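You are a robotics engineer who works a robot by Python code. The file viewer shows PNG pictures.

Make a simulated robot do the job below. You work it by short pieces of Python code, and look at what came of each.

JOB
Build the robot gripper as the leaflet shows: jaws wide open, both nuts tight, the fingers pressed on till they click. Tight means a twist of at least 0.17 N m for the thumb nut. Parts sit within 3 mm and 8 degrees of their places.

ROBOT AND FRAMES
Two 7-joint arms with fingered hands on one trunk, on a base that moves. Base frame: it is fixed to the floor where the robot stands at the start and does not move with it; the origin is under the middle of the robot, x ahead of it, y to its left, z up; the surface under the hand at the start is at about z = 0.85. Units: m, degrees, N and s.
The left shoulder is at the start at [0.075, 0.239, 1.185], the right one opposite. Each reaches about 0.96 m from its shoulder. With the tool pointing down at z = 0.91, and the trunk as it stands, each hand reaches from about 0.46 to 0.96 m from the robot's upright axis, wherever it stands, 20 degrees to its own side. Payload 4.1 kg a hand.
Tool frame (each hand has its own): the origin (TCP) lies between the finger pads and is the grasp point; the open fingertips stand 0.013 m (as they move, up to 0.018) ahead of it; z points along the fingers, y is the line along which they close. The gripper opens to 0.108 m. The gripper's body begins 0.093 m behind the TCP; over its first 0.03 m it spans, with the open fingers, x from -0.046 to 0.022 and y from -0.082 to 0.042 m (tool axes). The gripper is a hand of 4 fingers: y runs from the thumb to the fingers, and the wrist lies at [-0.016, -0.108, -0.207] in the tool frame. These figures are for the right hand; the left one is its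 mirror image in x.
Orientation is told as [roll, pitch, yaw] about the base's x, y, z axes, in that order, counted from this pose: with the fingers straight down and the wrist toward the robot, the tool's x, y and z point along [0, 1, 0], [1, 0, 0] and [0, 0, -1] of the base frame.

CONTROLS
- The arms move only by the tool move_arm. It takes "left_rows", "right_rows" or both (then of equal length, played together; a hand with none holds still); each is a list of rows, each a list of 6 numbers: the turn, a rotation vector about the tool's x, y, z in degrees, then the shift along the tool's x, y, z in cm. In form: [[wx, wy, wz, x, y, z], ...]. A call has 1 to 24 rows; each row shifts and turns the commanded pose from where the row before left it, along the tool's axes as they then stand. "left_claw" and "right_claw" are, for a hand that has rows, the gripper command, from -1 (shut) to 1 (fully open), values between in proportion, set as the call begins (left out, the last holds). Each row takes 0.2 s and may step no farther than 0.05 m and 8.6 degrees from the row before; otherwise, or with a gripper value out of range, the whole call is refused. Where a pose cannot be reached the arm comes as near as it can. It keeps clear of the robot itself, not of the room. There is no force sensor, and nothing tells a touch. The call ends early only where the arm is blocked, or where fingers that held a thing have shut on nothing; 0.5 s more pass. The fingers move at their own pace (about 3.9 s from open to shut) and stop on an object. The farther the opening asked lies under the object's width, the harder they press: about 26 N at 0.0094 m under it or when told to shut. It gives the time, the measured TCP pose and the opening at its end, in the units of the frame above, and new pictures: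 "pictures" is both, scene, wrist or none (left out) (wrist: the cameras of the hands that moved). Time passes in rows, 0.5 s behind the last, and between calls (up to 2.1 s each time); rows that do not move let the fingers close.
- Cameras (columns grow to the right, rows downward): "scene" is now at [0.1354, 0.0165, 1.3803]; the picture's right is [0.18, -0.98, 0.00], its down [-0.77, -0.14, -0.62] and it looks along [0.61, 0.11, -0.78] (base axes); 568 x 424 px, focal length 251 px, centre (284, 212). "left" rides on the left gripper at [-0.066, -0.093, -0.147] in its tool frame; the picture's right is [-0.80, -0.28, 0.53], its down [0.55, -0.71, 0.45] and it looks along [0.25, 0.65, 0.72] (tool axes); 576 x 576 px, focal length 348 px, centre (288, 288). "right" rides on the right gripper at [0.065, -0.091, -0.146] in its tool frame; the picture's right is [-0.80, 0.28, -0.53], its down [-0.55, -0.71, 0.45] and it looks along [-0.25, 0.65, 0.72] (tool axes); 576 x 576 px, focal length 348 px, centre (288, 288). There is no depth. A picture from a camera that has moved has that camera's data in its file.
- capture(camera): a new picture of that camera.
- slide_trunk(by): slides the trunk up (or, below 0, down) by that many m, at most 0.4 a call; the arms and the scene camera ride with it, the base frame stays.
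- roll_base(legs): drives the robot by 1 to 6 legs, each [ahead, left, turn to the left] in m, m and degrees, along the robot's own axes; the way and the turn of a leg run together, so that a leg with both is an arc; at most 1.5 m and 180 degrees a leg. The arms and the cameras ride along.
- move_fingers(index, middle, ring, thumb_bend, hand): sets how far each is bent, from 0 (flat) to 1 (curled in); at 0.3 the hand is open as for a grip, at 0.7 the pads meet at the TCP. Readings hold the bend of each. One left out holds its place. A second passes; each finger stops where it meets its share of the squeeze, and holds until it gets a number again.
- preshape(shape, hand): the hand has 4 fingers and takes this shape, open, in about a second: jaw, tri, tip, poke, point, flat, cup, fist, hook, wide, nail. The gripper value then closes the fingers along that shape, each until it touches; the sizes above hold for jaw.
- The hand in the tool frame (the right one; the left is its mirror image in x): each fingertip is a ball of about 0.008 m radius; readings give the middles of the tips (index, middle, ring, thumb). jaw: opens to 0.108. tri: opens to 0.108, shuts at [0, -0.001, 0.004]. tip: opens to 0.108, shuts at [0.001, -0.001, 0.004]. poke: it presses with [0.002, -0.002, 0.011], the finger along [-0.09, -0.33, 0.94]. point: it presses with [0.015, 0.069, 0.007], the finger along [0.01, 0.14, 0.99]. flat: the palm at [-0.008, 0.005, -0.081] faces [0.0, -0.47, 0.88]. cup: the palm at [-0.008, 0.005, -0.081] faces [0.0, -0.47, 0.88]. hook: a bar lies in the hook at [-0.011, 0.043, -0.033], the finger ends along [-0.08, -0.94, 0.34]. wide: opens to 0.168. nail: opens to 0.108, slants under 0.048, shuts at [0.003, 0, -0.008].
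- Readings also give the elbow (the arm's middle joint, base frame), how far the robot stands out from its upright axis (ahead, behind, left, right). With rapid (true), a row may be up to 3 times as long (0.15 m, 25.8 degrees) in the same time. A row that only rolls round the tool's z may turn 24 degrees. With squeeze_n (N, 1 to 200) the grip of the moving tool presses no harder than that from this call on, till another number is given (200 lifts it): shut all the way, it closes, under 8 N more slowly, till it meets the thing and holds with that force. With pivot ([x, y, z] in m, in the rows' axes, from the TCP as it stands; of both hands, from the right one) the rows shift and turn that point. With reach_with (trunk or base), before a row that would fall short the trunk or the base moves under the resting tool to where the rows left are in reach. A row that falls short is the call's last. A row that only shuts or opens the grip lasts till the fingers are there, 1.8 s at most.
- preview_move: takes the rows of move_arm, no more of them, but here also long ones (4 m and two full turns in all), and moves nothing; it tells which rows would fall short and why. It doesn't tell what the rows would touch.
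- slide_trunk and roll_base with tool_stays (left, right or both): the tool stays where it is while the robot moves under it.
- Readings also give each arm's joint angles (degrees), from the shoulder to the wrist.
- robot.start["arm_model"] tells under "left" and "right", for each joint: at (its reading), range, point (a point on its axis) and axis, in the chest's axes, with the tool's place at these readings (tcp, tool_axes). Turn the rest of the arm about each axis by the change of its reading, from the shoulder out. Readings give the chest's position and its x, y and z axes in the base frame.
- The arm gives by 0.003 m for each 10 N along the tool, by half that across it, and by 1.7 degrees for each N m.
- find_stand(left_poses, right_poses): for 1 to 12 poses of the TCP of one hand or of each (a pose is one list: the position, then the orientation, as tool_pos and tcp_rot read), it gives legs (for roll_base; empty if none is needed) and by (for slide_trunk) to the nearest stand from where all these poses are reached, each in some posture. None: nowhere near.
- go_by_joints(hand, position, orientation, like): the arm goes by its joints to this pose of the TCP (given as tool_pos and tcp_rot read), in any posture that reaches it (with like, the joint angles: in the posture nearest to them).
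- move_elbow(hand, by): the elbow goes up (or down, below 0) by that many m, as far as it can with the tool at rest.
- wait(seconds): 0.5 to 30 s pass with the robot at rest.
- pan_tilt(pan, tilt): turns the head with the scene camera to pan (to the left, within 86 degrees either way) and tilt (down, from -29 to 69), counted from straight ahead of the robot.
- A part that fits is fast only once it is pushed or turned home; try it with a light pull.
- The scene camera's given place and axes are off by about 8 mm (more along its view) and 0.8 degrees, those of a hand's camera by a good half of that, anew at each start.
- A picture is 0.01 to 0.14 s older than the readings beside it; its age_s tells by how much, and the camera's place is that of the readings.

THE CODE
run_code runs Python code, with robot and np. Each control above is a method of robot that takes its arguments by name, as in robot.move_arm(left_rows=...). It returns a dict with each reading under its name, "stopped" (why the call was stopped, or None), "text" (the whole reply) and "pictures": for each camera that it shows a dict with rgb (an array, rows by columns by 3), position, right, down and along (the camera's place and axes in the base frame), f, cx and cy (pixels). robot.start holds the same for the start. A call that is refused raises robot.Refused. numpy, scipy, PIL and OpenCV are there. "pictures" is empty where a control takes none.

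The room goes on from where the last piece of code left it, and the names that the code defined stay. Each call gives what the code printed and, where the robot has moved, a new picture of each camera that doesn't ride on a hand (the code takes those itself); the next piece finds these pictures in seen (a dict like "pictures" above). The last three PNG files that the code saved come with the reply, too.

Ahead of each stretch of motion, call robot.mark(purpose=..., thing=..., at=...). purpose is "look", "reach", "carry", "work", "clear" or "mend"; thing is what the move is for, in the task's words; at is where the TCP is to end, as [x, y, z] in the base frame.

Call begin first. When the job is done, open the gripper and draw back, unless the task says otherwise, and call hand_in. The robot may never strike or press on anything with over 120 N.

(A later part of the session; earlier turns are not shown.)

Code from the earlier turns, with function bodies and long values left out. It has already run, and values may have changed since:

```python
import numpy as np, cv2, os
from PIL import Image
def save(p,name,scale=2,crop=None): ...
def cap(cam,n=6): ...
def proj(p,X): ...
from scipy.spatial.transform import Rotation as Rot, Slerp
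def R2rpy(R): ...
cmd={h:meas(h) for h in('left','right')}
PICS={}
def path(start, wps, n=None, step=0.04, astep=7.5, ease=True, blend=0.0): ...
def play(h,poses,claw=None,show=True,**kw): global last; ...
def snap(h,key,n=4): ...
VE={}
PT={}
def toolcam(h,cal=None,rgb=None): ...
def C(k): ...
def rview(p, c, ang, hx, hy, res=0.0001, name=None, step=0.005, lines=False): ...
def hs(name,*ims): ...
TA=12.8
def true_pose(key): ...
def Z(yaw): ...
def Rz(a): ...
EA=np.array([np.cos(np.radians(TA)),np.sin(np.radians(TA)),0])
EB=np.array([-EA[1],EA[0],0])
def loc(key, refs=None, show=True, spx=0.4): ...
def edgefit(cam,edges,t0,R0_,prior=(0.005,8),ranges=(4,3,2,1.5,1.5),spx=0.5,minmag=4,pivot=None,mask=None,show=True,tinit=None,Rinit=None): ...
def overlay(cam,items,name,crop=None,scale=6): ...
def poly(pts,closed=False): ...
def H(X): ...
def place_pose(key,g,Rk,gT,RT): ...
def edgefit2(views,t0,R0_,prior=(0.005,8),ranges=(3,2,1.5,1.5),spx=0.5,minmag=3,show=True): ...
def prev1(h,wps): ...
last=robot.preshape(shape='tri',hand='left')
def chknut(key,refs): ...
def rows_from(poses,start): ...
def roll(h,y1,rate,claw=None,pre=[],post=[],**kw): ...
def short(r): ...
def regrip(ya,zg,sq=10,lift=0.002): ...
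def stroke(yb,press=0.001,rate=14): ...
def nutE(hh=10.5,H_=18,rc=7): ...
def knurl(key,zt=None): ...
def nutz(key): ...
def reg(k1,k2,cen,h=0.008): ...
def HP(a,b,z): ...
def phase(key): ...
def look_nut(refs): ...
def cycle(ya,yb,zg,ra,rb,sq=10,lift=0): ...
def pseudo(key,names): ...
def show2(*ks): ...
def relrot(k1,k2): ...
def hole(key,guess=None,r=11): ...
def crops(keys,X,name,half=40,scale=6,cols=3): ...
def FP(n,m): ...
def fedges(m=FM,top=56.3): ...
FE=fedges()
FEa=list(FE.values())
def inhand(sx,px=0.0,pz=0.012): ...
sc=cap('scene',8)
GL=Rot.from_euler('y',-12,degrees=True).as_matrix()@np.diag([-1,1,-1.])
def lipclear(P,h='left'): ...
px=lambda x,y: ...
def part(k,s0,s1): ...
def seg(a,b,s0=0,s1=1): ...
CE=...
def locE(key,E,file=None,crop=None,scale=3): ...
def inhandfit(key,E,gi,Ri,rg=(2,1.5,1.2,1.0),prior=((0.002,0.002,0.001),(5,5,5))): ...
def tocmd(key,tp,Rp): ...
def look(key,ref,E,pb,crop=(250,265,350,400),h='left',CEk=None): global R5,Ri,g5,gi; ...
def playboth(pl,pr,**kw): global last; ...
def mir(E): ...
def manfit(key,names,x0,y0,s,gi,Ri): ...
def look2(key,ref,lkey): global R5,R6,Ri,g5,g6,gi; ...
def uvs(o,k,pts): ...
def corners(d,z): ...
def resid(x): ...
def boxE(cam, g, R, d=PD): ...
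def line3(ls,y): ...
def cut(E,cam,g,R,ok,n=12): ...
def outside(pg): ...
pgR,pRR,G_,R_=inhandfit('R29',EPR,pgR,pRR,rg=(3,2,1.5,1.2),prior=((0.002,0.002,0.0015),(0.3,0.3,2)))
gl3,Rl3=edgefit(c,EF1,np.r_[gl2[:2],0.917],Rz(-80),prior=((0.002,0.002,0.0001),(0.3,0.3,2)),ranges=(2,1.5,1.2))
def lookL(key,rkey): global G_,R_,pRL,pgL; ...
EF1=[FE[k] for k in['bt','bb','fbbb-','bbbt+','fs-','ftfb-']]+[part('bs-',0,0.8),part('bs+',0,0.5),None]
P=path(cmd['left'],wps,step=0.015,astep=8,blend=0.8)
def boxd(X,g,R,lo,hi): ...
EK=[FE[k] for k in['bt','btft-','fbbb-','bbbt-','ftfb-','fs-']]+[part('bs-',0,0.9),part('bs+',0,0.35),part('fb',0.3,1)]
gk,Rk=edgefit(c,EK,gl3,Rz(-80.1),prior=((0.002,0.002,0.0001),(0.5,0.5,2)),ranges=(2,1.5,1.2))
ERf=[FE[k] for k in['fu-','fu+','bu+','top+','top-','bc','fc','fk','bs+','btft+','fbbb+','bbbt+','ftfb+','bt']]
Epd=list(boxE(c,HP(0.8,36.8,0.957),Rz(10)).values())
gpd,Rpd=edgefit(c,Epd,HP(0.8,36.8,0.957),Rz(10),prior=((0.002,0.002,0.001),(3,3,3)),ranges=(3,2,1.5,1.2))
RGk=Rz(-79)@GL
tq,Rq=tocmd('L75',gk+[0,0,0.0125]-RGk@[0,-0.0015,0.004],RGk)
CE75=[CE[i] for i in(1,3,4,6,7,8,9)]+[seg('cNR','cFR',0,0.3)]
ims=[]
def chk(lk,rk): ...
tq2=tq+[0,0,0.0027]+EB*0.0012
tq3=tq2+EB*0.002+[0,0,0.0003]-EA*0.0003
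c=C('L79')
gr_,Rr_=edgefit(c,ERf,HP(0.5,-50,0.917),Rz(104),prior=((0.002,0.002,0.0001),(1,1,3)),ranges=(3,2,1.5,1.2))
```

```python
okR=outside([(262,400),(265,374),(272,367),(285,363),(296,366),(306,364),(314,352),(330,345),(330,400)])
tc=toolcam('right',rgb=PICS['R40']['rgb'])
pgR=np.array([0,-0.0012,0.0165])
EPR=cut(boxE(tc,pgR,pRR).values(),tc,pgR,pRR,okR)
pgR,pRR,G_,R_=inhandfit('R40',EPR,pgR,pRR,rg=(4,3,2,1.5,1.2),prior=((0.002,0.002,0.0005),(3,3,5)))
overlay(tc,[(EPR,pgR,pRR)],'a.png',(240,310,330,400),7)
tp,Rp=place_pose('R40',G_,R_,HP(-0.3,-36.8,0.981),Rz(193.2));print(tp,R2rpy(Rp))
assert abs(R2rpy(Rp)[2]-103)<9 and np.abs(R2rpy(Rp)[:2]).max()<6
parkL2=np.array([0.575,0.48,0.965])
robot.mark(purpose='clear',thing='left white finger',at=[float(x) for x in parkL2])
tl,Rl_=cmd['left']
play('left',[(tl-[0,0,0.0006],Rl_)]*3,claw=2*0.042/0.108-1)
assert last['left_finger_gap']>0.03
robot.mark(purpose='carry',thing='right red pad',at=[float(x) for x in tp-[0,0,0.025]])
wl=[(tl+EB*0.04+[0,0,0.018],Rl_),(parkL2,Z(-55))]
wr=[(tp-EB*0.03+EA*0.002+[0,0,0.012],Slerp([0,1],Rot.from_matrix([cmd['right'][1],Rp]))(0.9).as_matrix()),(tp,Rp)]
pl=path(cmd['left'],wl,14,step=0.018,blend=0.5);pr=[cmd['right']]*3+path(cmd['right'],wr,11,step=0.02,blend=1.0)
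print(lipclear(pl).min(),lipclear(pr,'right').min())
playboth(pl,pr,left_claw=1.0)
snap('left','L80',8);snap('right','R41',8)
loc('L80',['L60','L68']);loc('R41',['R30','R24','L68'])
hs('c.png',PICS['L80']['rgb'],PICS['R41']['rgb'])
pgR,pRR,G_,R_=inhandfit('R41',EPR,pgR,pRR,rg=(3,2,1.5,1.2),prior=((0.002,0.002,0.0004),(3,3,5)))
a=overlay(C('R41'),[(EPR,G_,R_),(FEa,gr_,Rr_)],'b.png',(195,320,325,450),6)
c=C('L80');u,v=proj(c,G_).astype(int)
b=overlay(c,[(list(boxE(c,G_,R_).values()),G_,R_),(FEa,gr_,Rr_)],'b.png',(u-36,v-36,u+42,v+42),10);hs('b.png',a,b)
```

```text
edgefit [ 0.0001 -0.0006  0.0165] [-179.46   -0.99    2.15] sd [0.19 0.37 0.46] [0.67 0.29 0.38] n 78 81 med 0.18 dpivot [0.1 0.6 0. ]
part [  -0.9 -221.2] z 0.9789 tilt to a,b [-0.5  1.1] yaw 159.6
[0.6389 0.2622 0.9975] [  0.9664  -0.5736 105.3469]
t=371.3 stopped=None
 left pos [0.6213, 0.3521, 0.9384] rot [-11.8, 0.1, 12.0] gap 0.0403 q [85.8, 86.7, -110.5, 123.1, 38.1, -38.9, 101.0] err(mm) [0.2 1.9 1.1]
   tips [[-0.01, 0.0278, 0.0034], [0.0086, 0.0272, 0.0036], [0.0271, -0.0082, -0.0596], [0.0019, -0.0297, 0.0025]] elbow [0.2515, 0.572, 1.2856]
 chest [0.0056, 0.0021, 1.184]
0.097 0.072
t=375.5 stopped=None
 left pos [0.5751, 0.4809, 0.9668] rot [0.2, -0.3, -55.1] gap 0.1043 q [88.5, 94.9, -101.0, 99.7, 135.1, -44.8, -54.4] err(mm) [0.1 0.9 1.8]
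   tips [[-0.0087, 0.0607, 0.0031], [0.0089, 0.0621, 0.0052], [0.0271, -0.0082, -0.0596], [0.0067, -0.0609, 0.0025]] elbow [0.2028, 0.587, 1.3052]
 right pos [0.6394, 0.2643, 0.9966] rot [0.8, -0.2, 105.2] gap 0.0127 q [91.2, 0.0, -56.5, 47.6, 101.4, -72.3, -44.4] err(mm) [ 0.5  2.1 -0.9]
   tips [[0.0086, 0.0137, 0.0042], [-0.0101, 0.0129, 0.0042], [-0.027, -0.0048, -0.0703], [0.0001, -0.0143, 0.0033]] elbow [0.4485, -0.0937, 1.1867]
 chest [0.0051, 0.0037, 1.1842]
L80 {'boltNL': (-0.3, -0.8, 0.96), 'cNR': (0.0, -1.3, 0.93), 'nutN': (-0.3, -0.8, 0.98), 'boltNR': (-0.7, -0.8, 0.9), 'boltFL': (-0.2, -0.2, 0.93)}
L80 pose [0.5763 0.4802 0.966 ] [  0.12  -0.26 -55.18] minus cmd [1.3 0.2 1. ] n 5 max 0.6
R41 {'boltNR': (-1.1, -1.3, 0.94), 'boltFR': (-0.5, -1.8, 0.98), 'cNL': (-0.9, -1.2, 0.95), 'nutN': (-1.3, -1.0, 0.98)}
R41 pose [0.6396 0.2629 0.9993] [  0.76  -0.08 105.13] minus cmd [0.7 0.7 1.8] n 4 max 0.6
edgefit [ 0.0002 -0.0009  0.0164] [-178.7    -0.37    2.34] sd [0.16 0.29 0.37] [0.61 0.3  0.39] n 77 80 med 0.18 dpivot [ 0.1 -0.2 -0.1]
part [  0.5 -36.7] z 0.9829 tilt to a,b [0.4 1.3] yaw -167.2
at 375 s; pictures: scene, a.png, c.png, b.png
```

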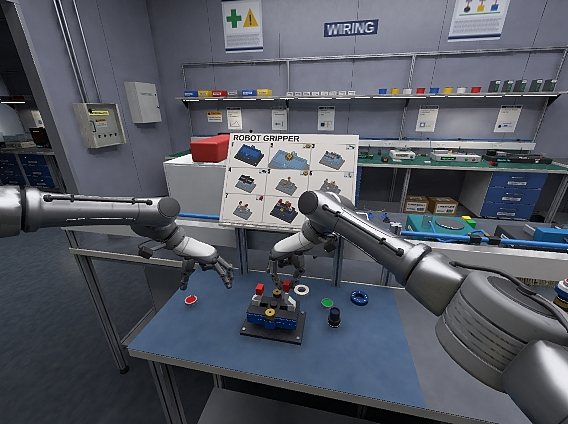

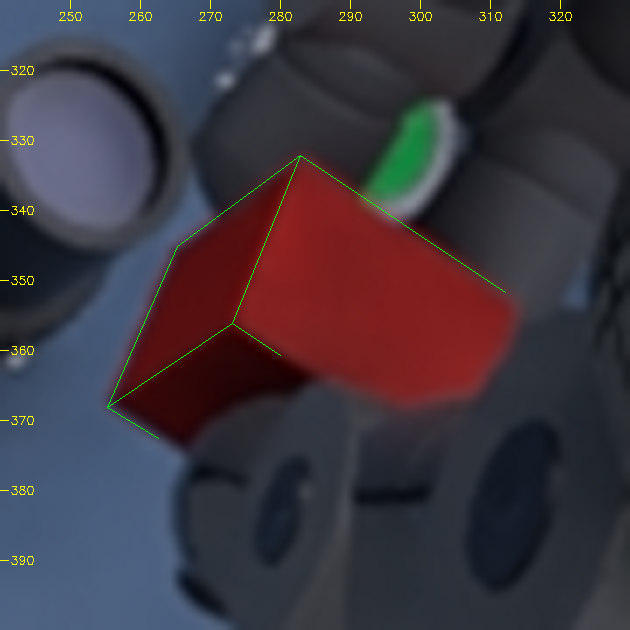

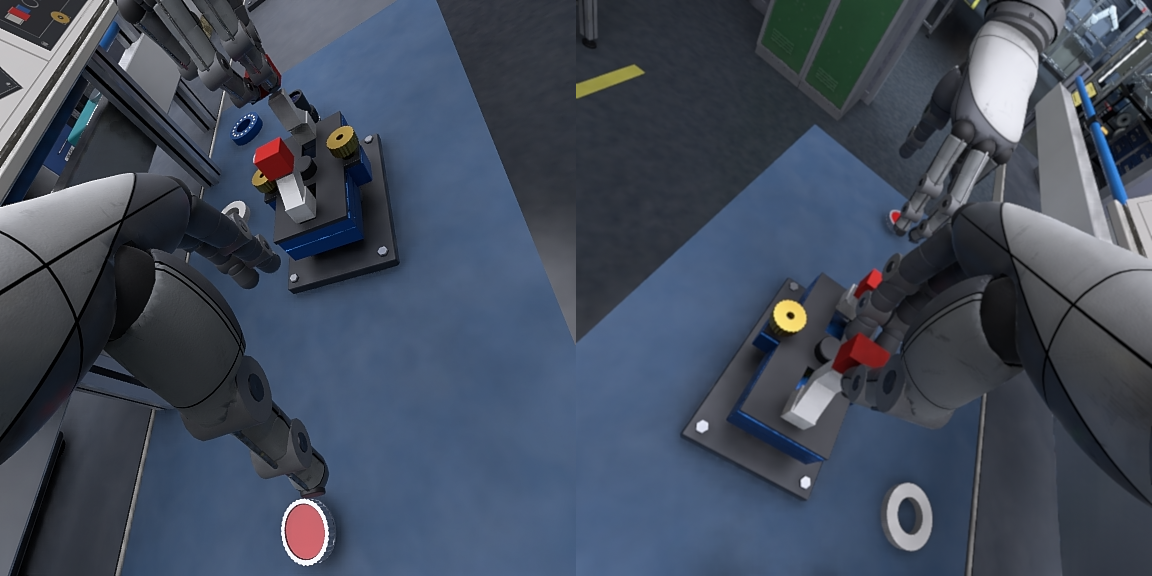

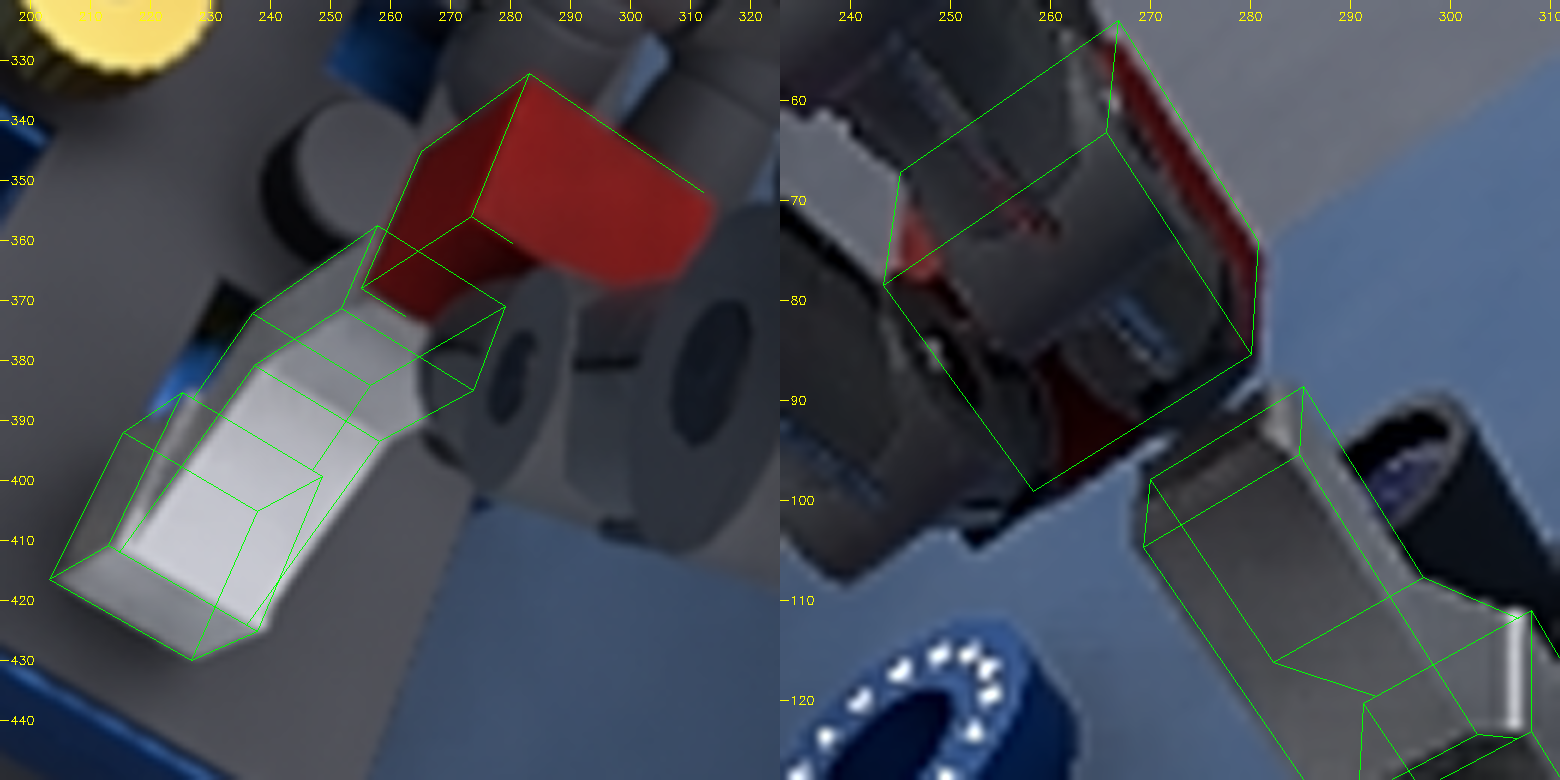

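```python
c=C('R41');c2=C('L80')
EFR=mir([FE[k] for k in['bk','bs-','bs+','bt','bb','fbbb-','bbbt+','fs-','ftfb-']]+[part('fu-',0.2,1)])
EFR2=[FE[k] for k in['fu+','fu-','bu+','bs+','fk','fb']]
g7,R7=edgefit2([(c,EFR),(c2,EFR2)],gr_,Rr_,prior=((0.001,0.001,0.0003),(0.5,0.5,1.5)),ranges=(2,1.5,1.2));tipR=g7+R7@[0.013,0,0.056];print(H(g7),'tip',H(tipR))
assert np.linalg.norm((tipR-HP(0,-37,0))[:2])<0.0013
vd=G_-c['position'];Gc=G_+vd/abs(vd[2])*0.0006;print('pad',H(Gc))
t1,R1=tocmd('R41',*place_pose('R41',Gc,Slerp([0,1],Rot.from_matrix([R_,Rz(192.8)]))(0.4).as_matrix(),np.r_[tipR[:2],0.976],Rz(np.degrees(np.arctan2(R7[1,0],R7[0,0]))+90)))
print(t1-cmd['right'][0],R2rpy(R1))
play('right',[(t1,R1)]+[(t1-[0,0,dz],R1) for dz in (0.0015,0.0035,0.006,0.009)])
pseudo('R41',['boltNL','boltNR','boltFR','cNL','cFR','cNR','nutN']);pseudo('L80',['boltNL','boltNR','boltFL','cNL','cFL','cNR','nutN','red'])
EFRb=mir(EF1[:-1])
def lookR(key,lkey):
    global pgR,pRR,G_,R_
    snap('right',key,8);loc(key,['R41']);c=C(key);snap('left',lkey,8);loc(lkey,['L80'],show=False);c2=C(lkey)
    pgR,pRR,G_,R_=inhandfit(key,EPR,pgR,pRR,rg=(4,3,2,1.5,1.2),prior=((0.002,0.002,0.0008),(3,3,5)))
    g,Rr=edgefit(c,EFRb,g7,R7,prior=((0.002,0.002,0.0001),(1,1,2)),ranges=(3,2,1.5,1.2));print('finger',H(g))
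    a=overlay(c,[(EPR,G_,R_),(EFRb,g,Rr)],'b.png',(195,320,325,450),6)
    b=overlay(c2,[(list(boxE(c2,G_,R_).values()),G_,R_)],'b.png',(243,60,321,138),10);hs('b.png',a,b)
lookR('R42','L81')
```

```text
edgefit [0.6422 0.2488 0.9173] [  0.09   0.85 103.46] sd [0.08 0.1  0.12] [0.19 0.18 0.28] n [(136, 139), (75, 75)] med 0.19
[  0.3 -50.1   8.7] tip [  0.2 -36.3  64.5]
pad [  0.7 -36.3  73.7]
[-0.0005 -0.0003 -0.0062] [  0.6969  -1.3131 106.0139]
t=377.0 stopped=None
 right pos [0.6389, 0.2625, 0.9826] rot [1.0, -1.2, 105.8] gap 0.0127 q [90.3, 0.1, -58.0, 47.4, 103.2, -70.8, -46.1] err(mm) [0.5 0.6 0.3]
   tips [[0.0086, 0.0137, 0.0042], [-0.0101, 0.0129, 0.0042], [-0.027, -0.0048, -0.0703], [0.0001, -0.0143, 0.0033]] elbow [0.4499, -0.0948, 1.1809]
 chest [0.0051, 0.0038, 1.1838]
R42 {'boltNL': (-1.1, 0.5, 0.96), 'boltNR': (-1.1, 0.6, 0.99), 'boltFR': (-1.2, 0.3, 0.99), 'cNL': (-1.4, 1.0, 0.99), 'cFR': (-2.1, -0.1, 0.92), 'cNR': (-1.4, 0.8, 0.92), 'nutN': (-1.4, 0.7, 0.99)}
R42 pose [0.6384 0.2629 0.9836] [  0.95  -0.91 105.66] minus cmd [-0.   1.   1.3] n 7 max 0.9
L81 {'boltNL': (-0.2, -0.6, 0.99), 'boltNR': (-0.2, -0.7, 0.99), 'boltFL': (-0.2, -0.5, 1.0), 'cNL': (-0.2, -0.9, 0.91), 'cFL': (-0.4, -0.7, 0.99), 'cNR': (-0.3, -0.8, 0.99), 'nutN': (-0.3, -0.8, 0.99)}
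edgefit [-0.0001 -0.0008  0.0164] [-179.5    -1.37    2.87] sd [0.26 0.47 0.64] [0.66 0.33 0.39] n 73 80 med 0.17 dpivot [-0.3  0.1  0. ]
part [ -0.4 -36.1] z 0.9671 tilt to a,b [-0.4 -0.4] yaw -167.2
edgefit [0.6416 0.2492 0.9173] [  0.     1.   103.21] sd [0.09 0.1  0.1 ] [0.32 0.24 0.34] n 100 105 med 0.1 dpivot [-0.6  0.4  0. ]
finger [ -0.2 -49.6   8.7]
at 377 s; pictures: scene, b.png
```

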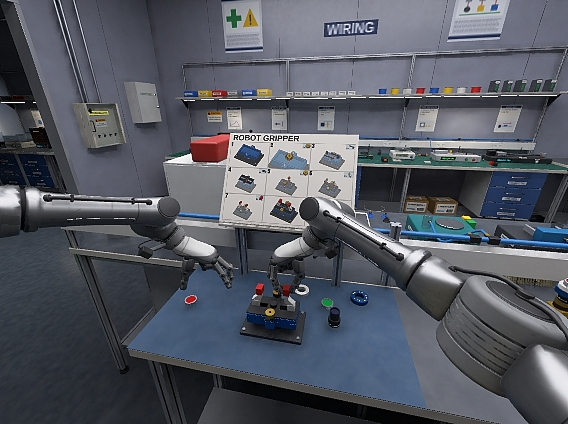

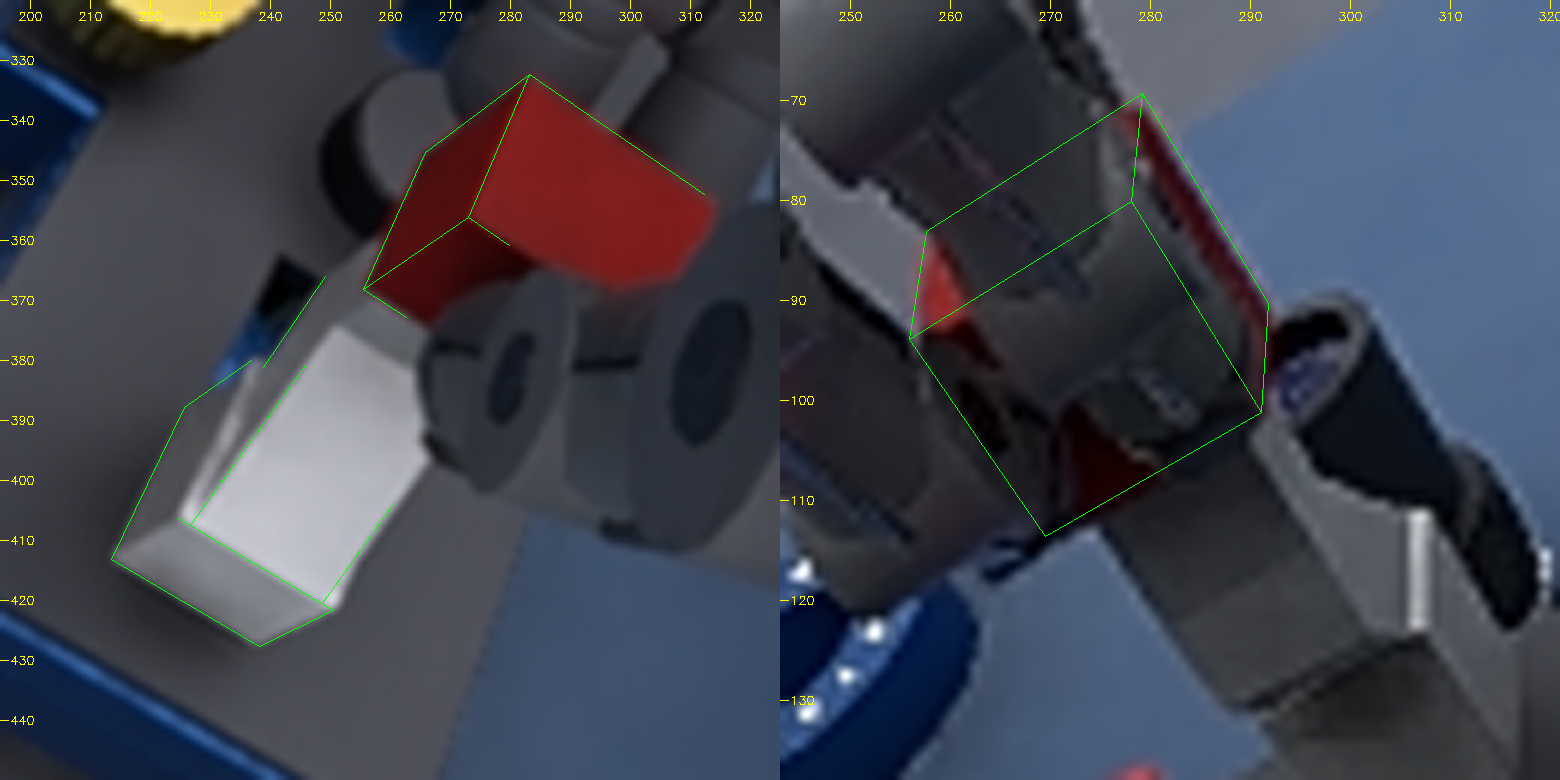

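```python
t1,R1=cmd['right'];t1=t1-EB*0.001+EA*0.0003
robot.mark(purpose='work',thing='right red pad: press home',at=[float(x) for x in t1-[0,0,0.011]])
play('right',[(t1-[0,0,dz],R1) for dz in (0.002,0.005,0.008,0.0105,0.012,0.013)])
lookR('R43','L82')
```

```text
t=378.7 stopped=None
 right pos [0.6395, 0.264, 0.9727] rot [0.9, -1.3, 105.7] gap 0.0141 q [89.3, -0.3, -58.1, 47.1, 102.5, -70.3, -46.7] err(mm) [0.6 3.  3.4]
   tips [[0.0105, 0.0129, 0.0033], [-0.009, 0.0123, 0.0039], [-0.027, -0.0048, -0.0703], [0.0001, -0.0143, 0.0033]] elbow [0.4504, -0.095, 1.1743]
 chest [0.0037, 0.0035, 1.1839]
R43 {'boltNL': (-0.2, 0.6, 0.96), 'boltNR': (0.9, 0.5, 0.99), 'boltFR': (0.4, -0.1, 0.99), 'cNL': (-0.1, 1.1, 0.98), 'cNR': (0.7, 1.0, 0.93), 'nutN': (0.2, 0.9, 0.99)}
R43 pose [0.6391 0.262  0.9728] [  0.94  -1.06 105.73] minus cmd [0.2 0.9 3.6] n 6 max 0.5
L82 {'boltNL': (-0.2, -0.4, 0.98), 'boltNR': (-0.3, -0.5, 0.98), 'boltFL': (-0.2, -0.4, 0.99), 'cNL': (-0.3, -0.4, 0.91), 'cFL': (-0.2, -0.5, 0.99), 'cNR': (-0.2, -0.6, 0.98), 'nutN': (-0.3, -0.6, 0.98)}
edgefit [-0.0003 -0.0005  0.0163] [-178.96   -1.58    1.31] sd [0.26 0.47 0.64] [0.68 0.35 0.44] n 77 80 med 0.19 dpivot [-0.1  0.3 -0.1]
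part [  0.2 -36.8] z 0.9565 tilt to a,b [-0.6 -0. ] yaw -165.6
edgefit [0.6418 0.2483 0.9173] [  0.25   1.05 104.47] sd [0.08 0.1  0.1 ] [0.32 0.22 0.32] n 104 107 med 0.1 dpivot [-0.3 -0.5  0. ]
finger [ -0.2 -50.6   8.7]
at 379 s; pictures: scene, b.png
```

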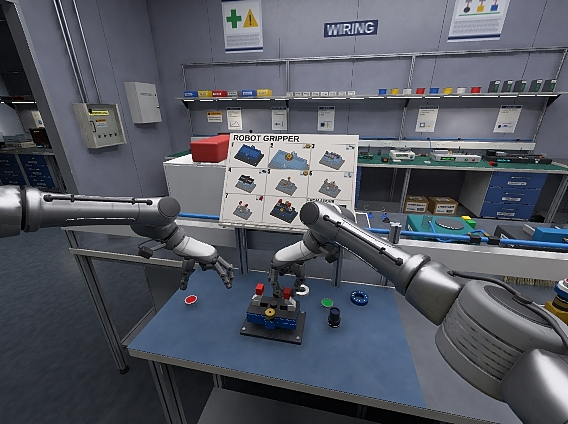

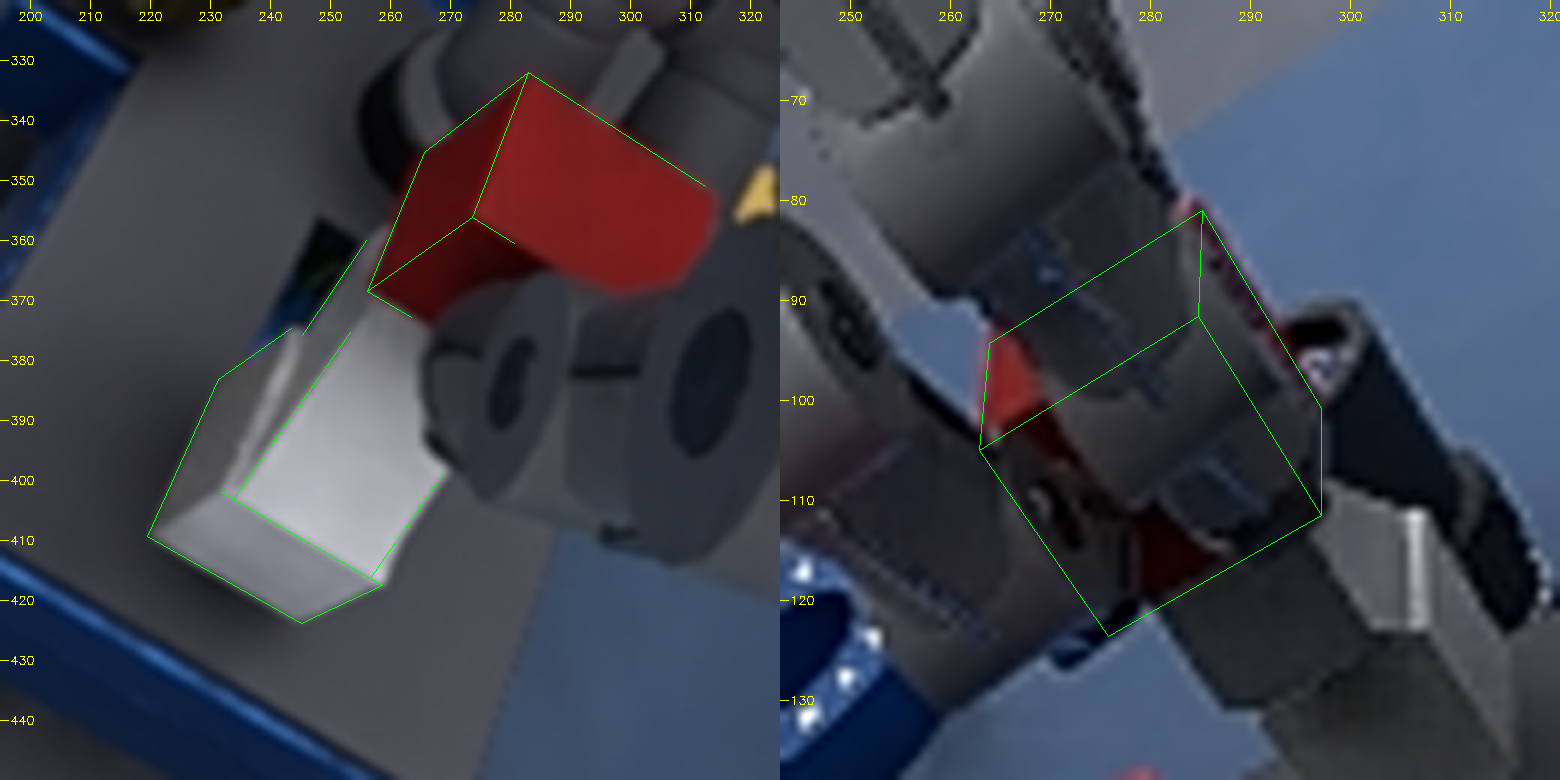

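```python
parkR=np.array([0.665,0.07,1.01])
robot.mark(purpose='clear',thing='right red pad',at=[float(x) for x in parkR])
ts=t1-[0,0,0.0115]
play('right',[(ts,R1)]*2,claw=2*0.036/0.108-1)
assert last['right_finger_gap']>0.028
P=[(ts+[0,0,0.012],R1),(ts+[0,0,0.032],R1)]+path((ts+[0,0,0.032],R1),[(ts-EB*0.03+[0,0,0.046],Z(100)),(parkR,Z(72))],step=0.03,blend=1.0)
assert lipclear(P,'right').min()>0.05
play('right',P,claw=1.0)
snap('left','L83',8);snap('right','R44',8);loc('L83',['L80']);loc('R44',['R30'])
save(PICS['L83'],'a.png',4,(200,60,420,300));save(PICS['R44'],'b.png',4,(110,60,330,300))
sc=cap('scene',8);save(sc,'c.png',4,(150,175,470,400))
```

```text
t=379.6 stopped=None
 right pos [0.6384, 0.2627, 0.9713] rot [1.0, -1.2, 105.8] gap 0.0197 q [89.2, -0.1, -58.2, 47.5, 102.5, -70.4, -46.6] err(mm) [-0.5  1.7  0.5]
   tips [[0.0099, 0.0165, 0.0041], [-0.009, 0.0159, 0.0047], [-0.0275, -0.0057, -0.0695], [-0.0008, -0.0186, 0.003]] elbow [0.4496, -0.0937, 1.1744]
 chest [0.0054, 0.004, 1.1825]
Traceback (most recent call last):
  File "code148", line 5, in <module>
    assert last['right_finger_gap']>0.028
           ^^^^^^^^^^^^^^^^^^^^^^^^^^^^^^
AssertionError
at 380 s; pictures: scene
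```

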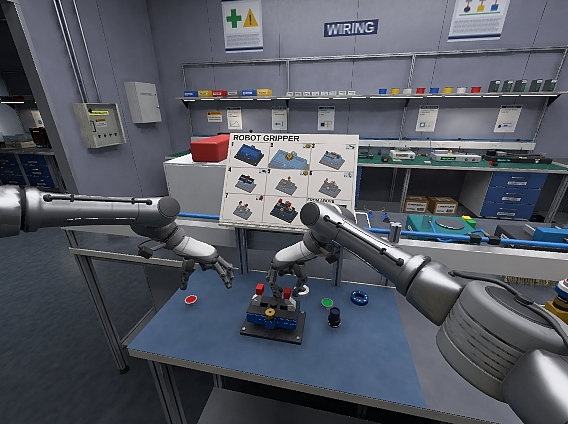

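```python
P=[(ts+[0,0,0.001],R1),(ts+[0,0,0.012],R1),(ts+[0,0,0.032],R1)]+path((ts+[0,0,0.032],R1),[(ts-EB*0.03+[0,0,0.046],Z(100)),(parkR,Z(72))],step=0.03,blend=1.0)
assert lipclear(P,'right').min()>0.05
play('right',P,claw=1.0)
snap('left','L83',8);snap('right','R44',8);loc('L83',['L80']);loc('R44',['R30'])
save(PICS['L83'],'a.png',4,(200,60,420,300));save(PICS['R44'],'b.png',4,(130,60,350,300))
sc=cap('scene',8);save(sc,'c.png',4,(150,175,470,400))
```

```text
t=383.2 stopped=None
 right pos [0.6664, 0.0709, 1.0094] rot [-0.1, 0.2, 72.0] gap 0.1057 q [81.9, 34.9, -65.8, 94.3, 85.9, -58.5, 3.2] err(mm) [ 1.4  0.9 -0.6]
   tips [[0.0095, 0.0618, 0.0044], [-0.0095, 0.0613, 0.0041], [-0.0274, -0.0069, -0.0601], [-0.0079, -0.0618, 0.0021]] elbow [0.4627, -0.3316, 1.1904]
 chest [0.0056, 0.0017, 1.1802]
L83 {'boltNL': (-0.2, -0.5, 0.99), 'boltNR': (-0.2, -0.6, 0.93), 'boltFL': (-0.2, -0.4, 1.0), 'cNL': (-0.2, -0.6, 0.93), 'cFL': (-0.3, -0.5, 0.99), 'cNR': (-0.3, -0.6, 0.98), 'nutN': (-0.2, -0.7, 0.99)}
L83 pose [0.5763 0.4803 0.9659] [  0.1   -0.29 -55.17] minus cmd [1.3 0.3 0.9] n 7 max 0.1
R44 {'boltNL': (-0.7, -0.1, 0.94), 'boltNR': (-0.9, -0.0, 0.98), 'boltFR': (-0.5, -0.0, 0.99), 'cNL': (-1.0, -0.3, 0.99), 'cFR': (-0.9, -0.1, 0.93), 'cNR': (-0.6, -0.2, 0.95), 'nutN': (-0.7, -0.2, 0.97), 'red': (-0.7, -0.5, 1.0)}
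R44 pose [0.6654 0.0701 1.0117] [-0.03  0.18 71.88] minus cmd [0.4 0.1 1.7] n 8 max 0.3
at 383 s; pictures: scene, a.png, b.png, c.png
```

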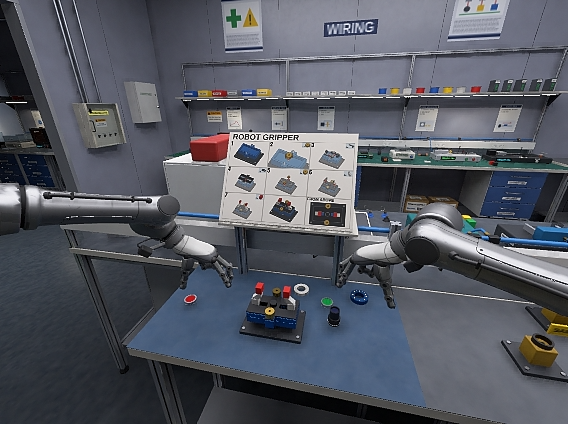

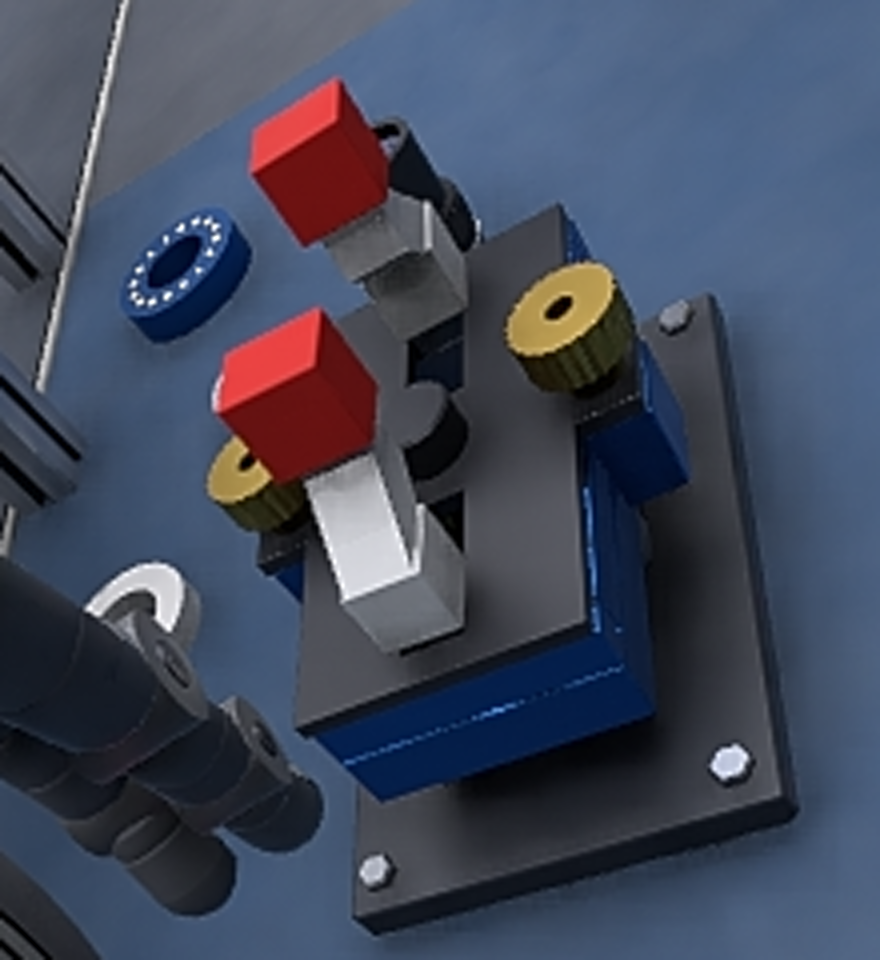

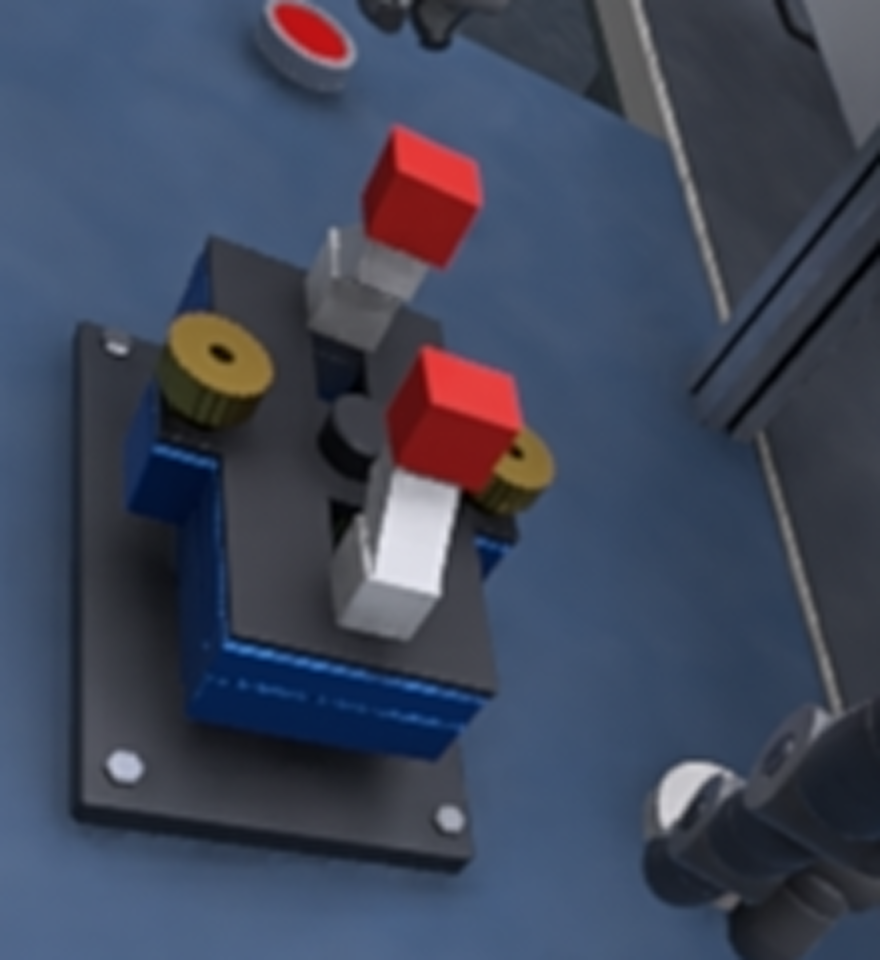

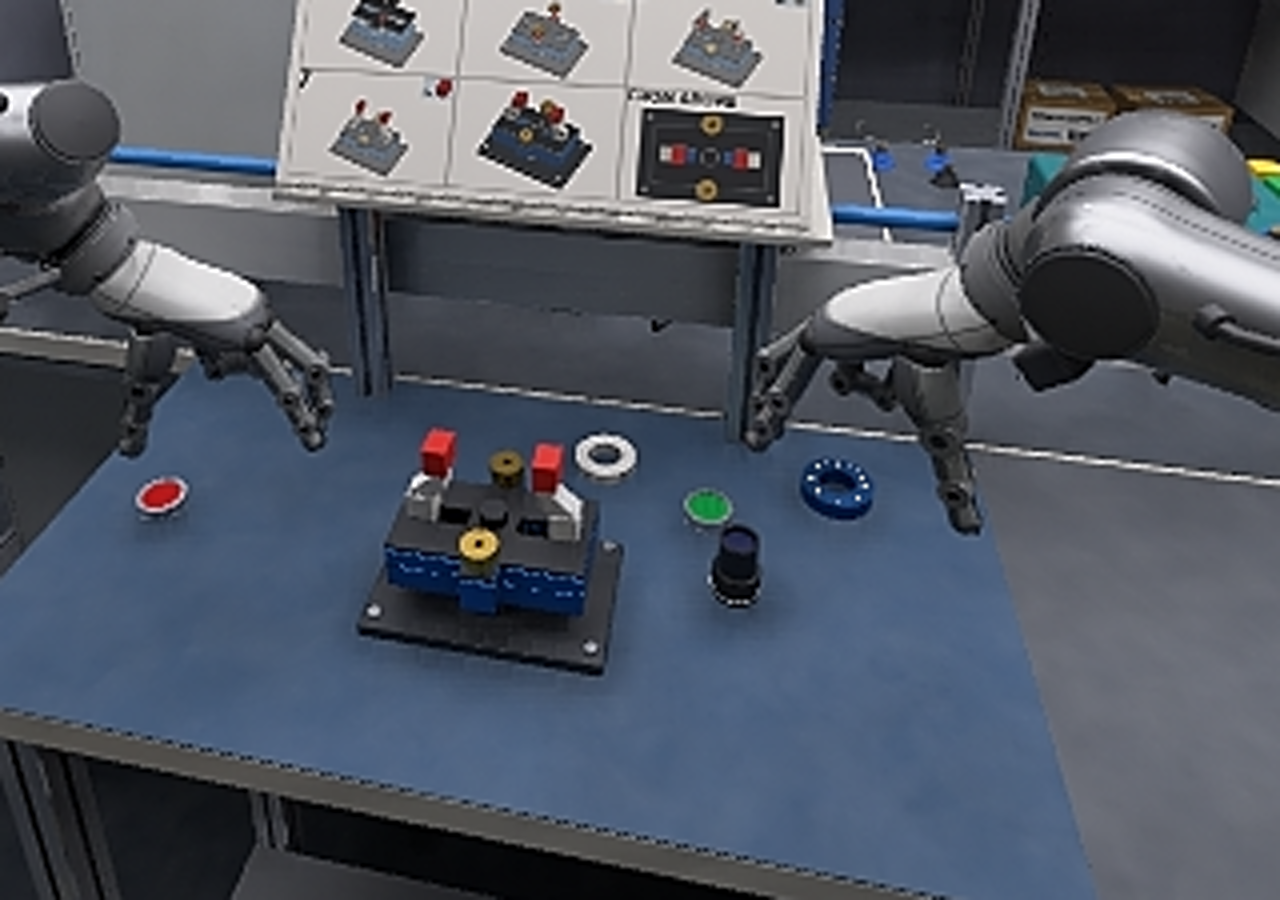

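```python
c=C('L83');c2=C('R44');items=[[],[]]
for nm,b,y in(('pad L',37,10.5),('pad R',-37,13.5)):
    g0=HP(0.6,b,0.957);E1=list(boxE(c,g0,Rz(y)).values());E2_=list(boxE(c2,g0,Rz(y)).values())
    g,Rr=edgefit2([(c,E1),(c2,E2_)],g0,Rz(y),ranges=(3,2,1.5,1.2),show=False);print(nm,H(g),g[2].round(4),Rot.from_matrix(Rz(-TA)@Rr).as_euler('xyz',degrees=True).round(1))
    items[0].append((E1,g,Rr));items[1].append((E2_,g,Rr))
Eb=[FE[k] for k in['bt','bb','fbbb-','bbbt+','bbbt-','ftfb-']]+[part('bs-',0,0.9),part('bs+',0,0.9)];Ef=[FE[k] for k in['fb','ftfb+','fk','bbbt-']]
for nm,b,y,E1,E2_ in(('finger L',50,-79.5,Eb,Ef),('finger R',-50.3,103.7,mir(Ef),mir(Eb))):
    g,Rr=edgefit2([(c,E1),(c2,E2_)],HP(0.6,b,0.9172),Rz(y),prior=(0.002,(1,1,3)),ranges=(2,1.5,1.2),show=False);print(nm,H(g),g[2].round(4),Rot.from_matrix(Rz(-TA)@Rr).as_euler('xyz',degrees=True).round(1))
    items[0].append((E1,g,Rr));items[1].append((E2_,g,Rr))
a=overlay(c,items[0],'a.png',(240,70,340,235),6);b=overlay(c2,items[1],'a.png',(185,70,285,235),6);hs('a.png',a,b)
for k in ['N%d'%i for i in list(range(112,121))+list(range(132,142))]:
    p=PICS[k];t,R=true_pose(k)
    print(k,p['read']['time_s'],'cmd yaw',R2rpy(p['cmd'][1])[2].round(1),'err',np.degrees(Rot.from_matrix(R@p['cmd'][1].T).as_rotvec()).round(2),'read',p['read']['left_tcp_rot'],'gap',p['read']['left_finger_gap'],'located',k in VE,[x[0] for x in p['read']['left_fingertips']])
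def nutview(k,X): return rview(C(k),X,TA,0.016,0.016,0.0001)
try:
    Image.fromarray(np.vstack([np.hstack([nutview(k,PT[n]) for k in ['N141','L54','L79']]) for n in('nutN','nutF')])).save('b.png')
except Exception as e: print(e)
```

```text
pad L [ 0.9 38.1 48.6] 0.9572 [-0.3 -0.4 -2.4]
pad R [  0.3 -38.   48.5] 0.9571 [-1.  -0.2 -0.1]
finger L [ 1.1 50.6  8.5] 0.9171 [ -0.2  -0.6 -92.5]
finger R [  0.1 -50.4   8.6] 0.9172 [ 0.2 -0.2 90.8]
N112 166.3 cmd yaw -135.0 err [-0.25 -0.11  0.27] read [0.2, -0.2, -134.6] gap 0.0186 located True [-0.0096, 0.0102, 0.0285, 0.001]
N113 172.9 cmd yaw 65.0 err [0.1  0.08 0.49] read [0.2, -0.1, 65.6] gap 0.0183 located True [-0.0098, 0.0097, 0.0275, 0.0007]
N114 177.0 cmd yaw -135.0 err [ 0.04 -0.01  0.72] read [-0.2, -0.1, -134.2] gap 0.0168 located True [-0.0088, 0.0093, 0.0272, 0.0007]
N115 177.7 cmd yaw -135.0 err [0.21 0.05 0.91] read [-0.2, -0.1, -134.1] gap 0.0161 located True [-0.0088, 0.0093, 0.0272, -0.0006]
N116 179.0 cmd yaw -146.0 err [-0.05 -0.05  0.85] read [0.1, -0.2, -145.1] gap 0.0155 located True [-0.0094, 0.0087, 0.0272, 0.0001]
N117 181.1 cmd yaw -146.0 err [0.14 0.06 0.72] read [0.0, -0.1, -145.2] gap 0.0368 located True [-0.0091, 0.0093, 0.0267, 0.0016]
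N118 184.6 cmd yaw -105.0 err [-0.1   0.28  0.42] read [-0.2, -0.2, -104.4] gap 0.0183 located True [-0.0087, 0.0101, 0.0271, -0.0005]
N119 186.5 cmd yaw -135.0 err [-0.13 -0.14  0.63] read [0.1, -0.1, -134.3] gap 0.0162 located True [-0.0089, 0.0086, 0.0289, -0.0005]
N120 188.2 cmd yaw -135.0 err [-0.08 -0.1   0.29] read [0.1, -0.1, -134.6] gap 0.0408 located True [-0.01, 0.0092, 0.0268, 0.0013]
N132 264.2 cmd yaw 82.0 err [ 0.22 -0.34 -0.24] read [-0.3, -0.3, 81.8] gap 0.0185 located True [-0.009, 0.0085, 0.027, 0.001]
N133 267.9 cmd yaw -88.0 err [ 0.18 -0.06  0.15] read [0.2, 0.1, -87.9] gap 0.017 located True [-0.0094, 0.0089, 0.0269, 0.0001]
N134 274.0 cmd yaw 82.0 err [ 0.29 -0.51 -0.14] read [-0.4, -0.4, 82.0] gap 0.017 located True [-0.0102, 0.0098, 0.0264, 0.0001]
N135 277.6 cmd yaw -88.0 err [ 0.12 -0.44  0.08] read [0.5, 0.0, -87.9] gap 0.0169 located True [-0.0102, 0.0095, 0.0273, 0.0001]
N136 283.8 cmd yaw 82.0 err [ 0.24 -0.1  -0.06] read [0.0, -0.3, 82.0] gap 0.0172 located True [-0.0105, 0.0096, 0.0272, 0.0017]
N137 287.4 cmd yaw -88.0 err [ 0.03 -0.27 -0.16] read [0.4, -0.1, -88.1] gap 0.0152 located True [-0.0097, 0.0095, 0.0272, 0.0019]
N138 293.3 cmd yaw 40.0 err [ 0.02 -0.01 -0.18] read [0.0, 0.0, 39.8] gap 0.0157 located True [-0.0095, 0.0094, 0.0271, 0.0007]
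N139 295.6 cmd yaw -27.0 err [ 0.37 -0.53 -0.15] read [0.6, -0.3, -27.0] gap 0.0143 located True [-0.0114, 0.0099, 0.0284, -0.0004]
N140 297.1 cmd yaw -49.0 err [ 0.16 -0.46 -0.24] read [0.5, -0.3, -49.3] gap 0.0138 located True [-0.0094, 0.0116, 0.0284, 0.0003]
N141 298.7 cmd yaw -49.0 err [ 0.3  -0.16 -0.4 ] read [0.3, 0.0, -49.3] gap 0.0411 located True [-0.0092, 0.009, 0.027, 0.0018]
at 383 s; pictures: a.png, b.png
```

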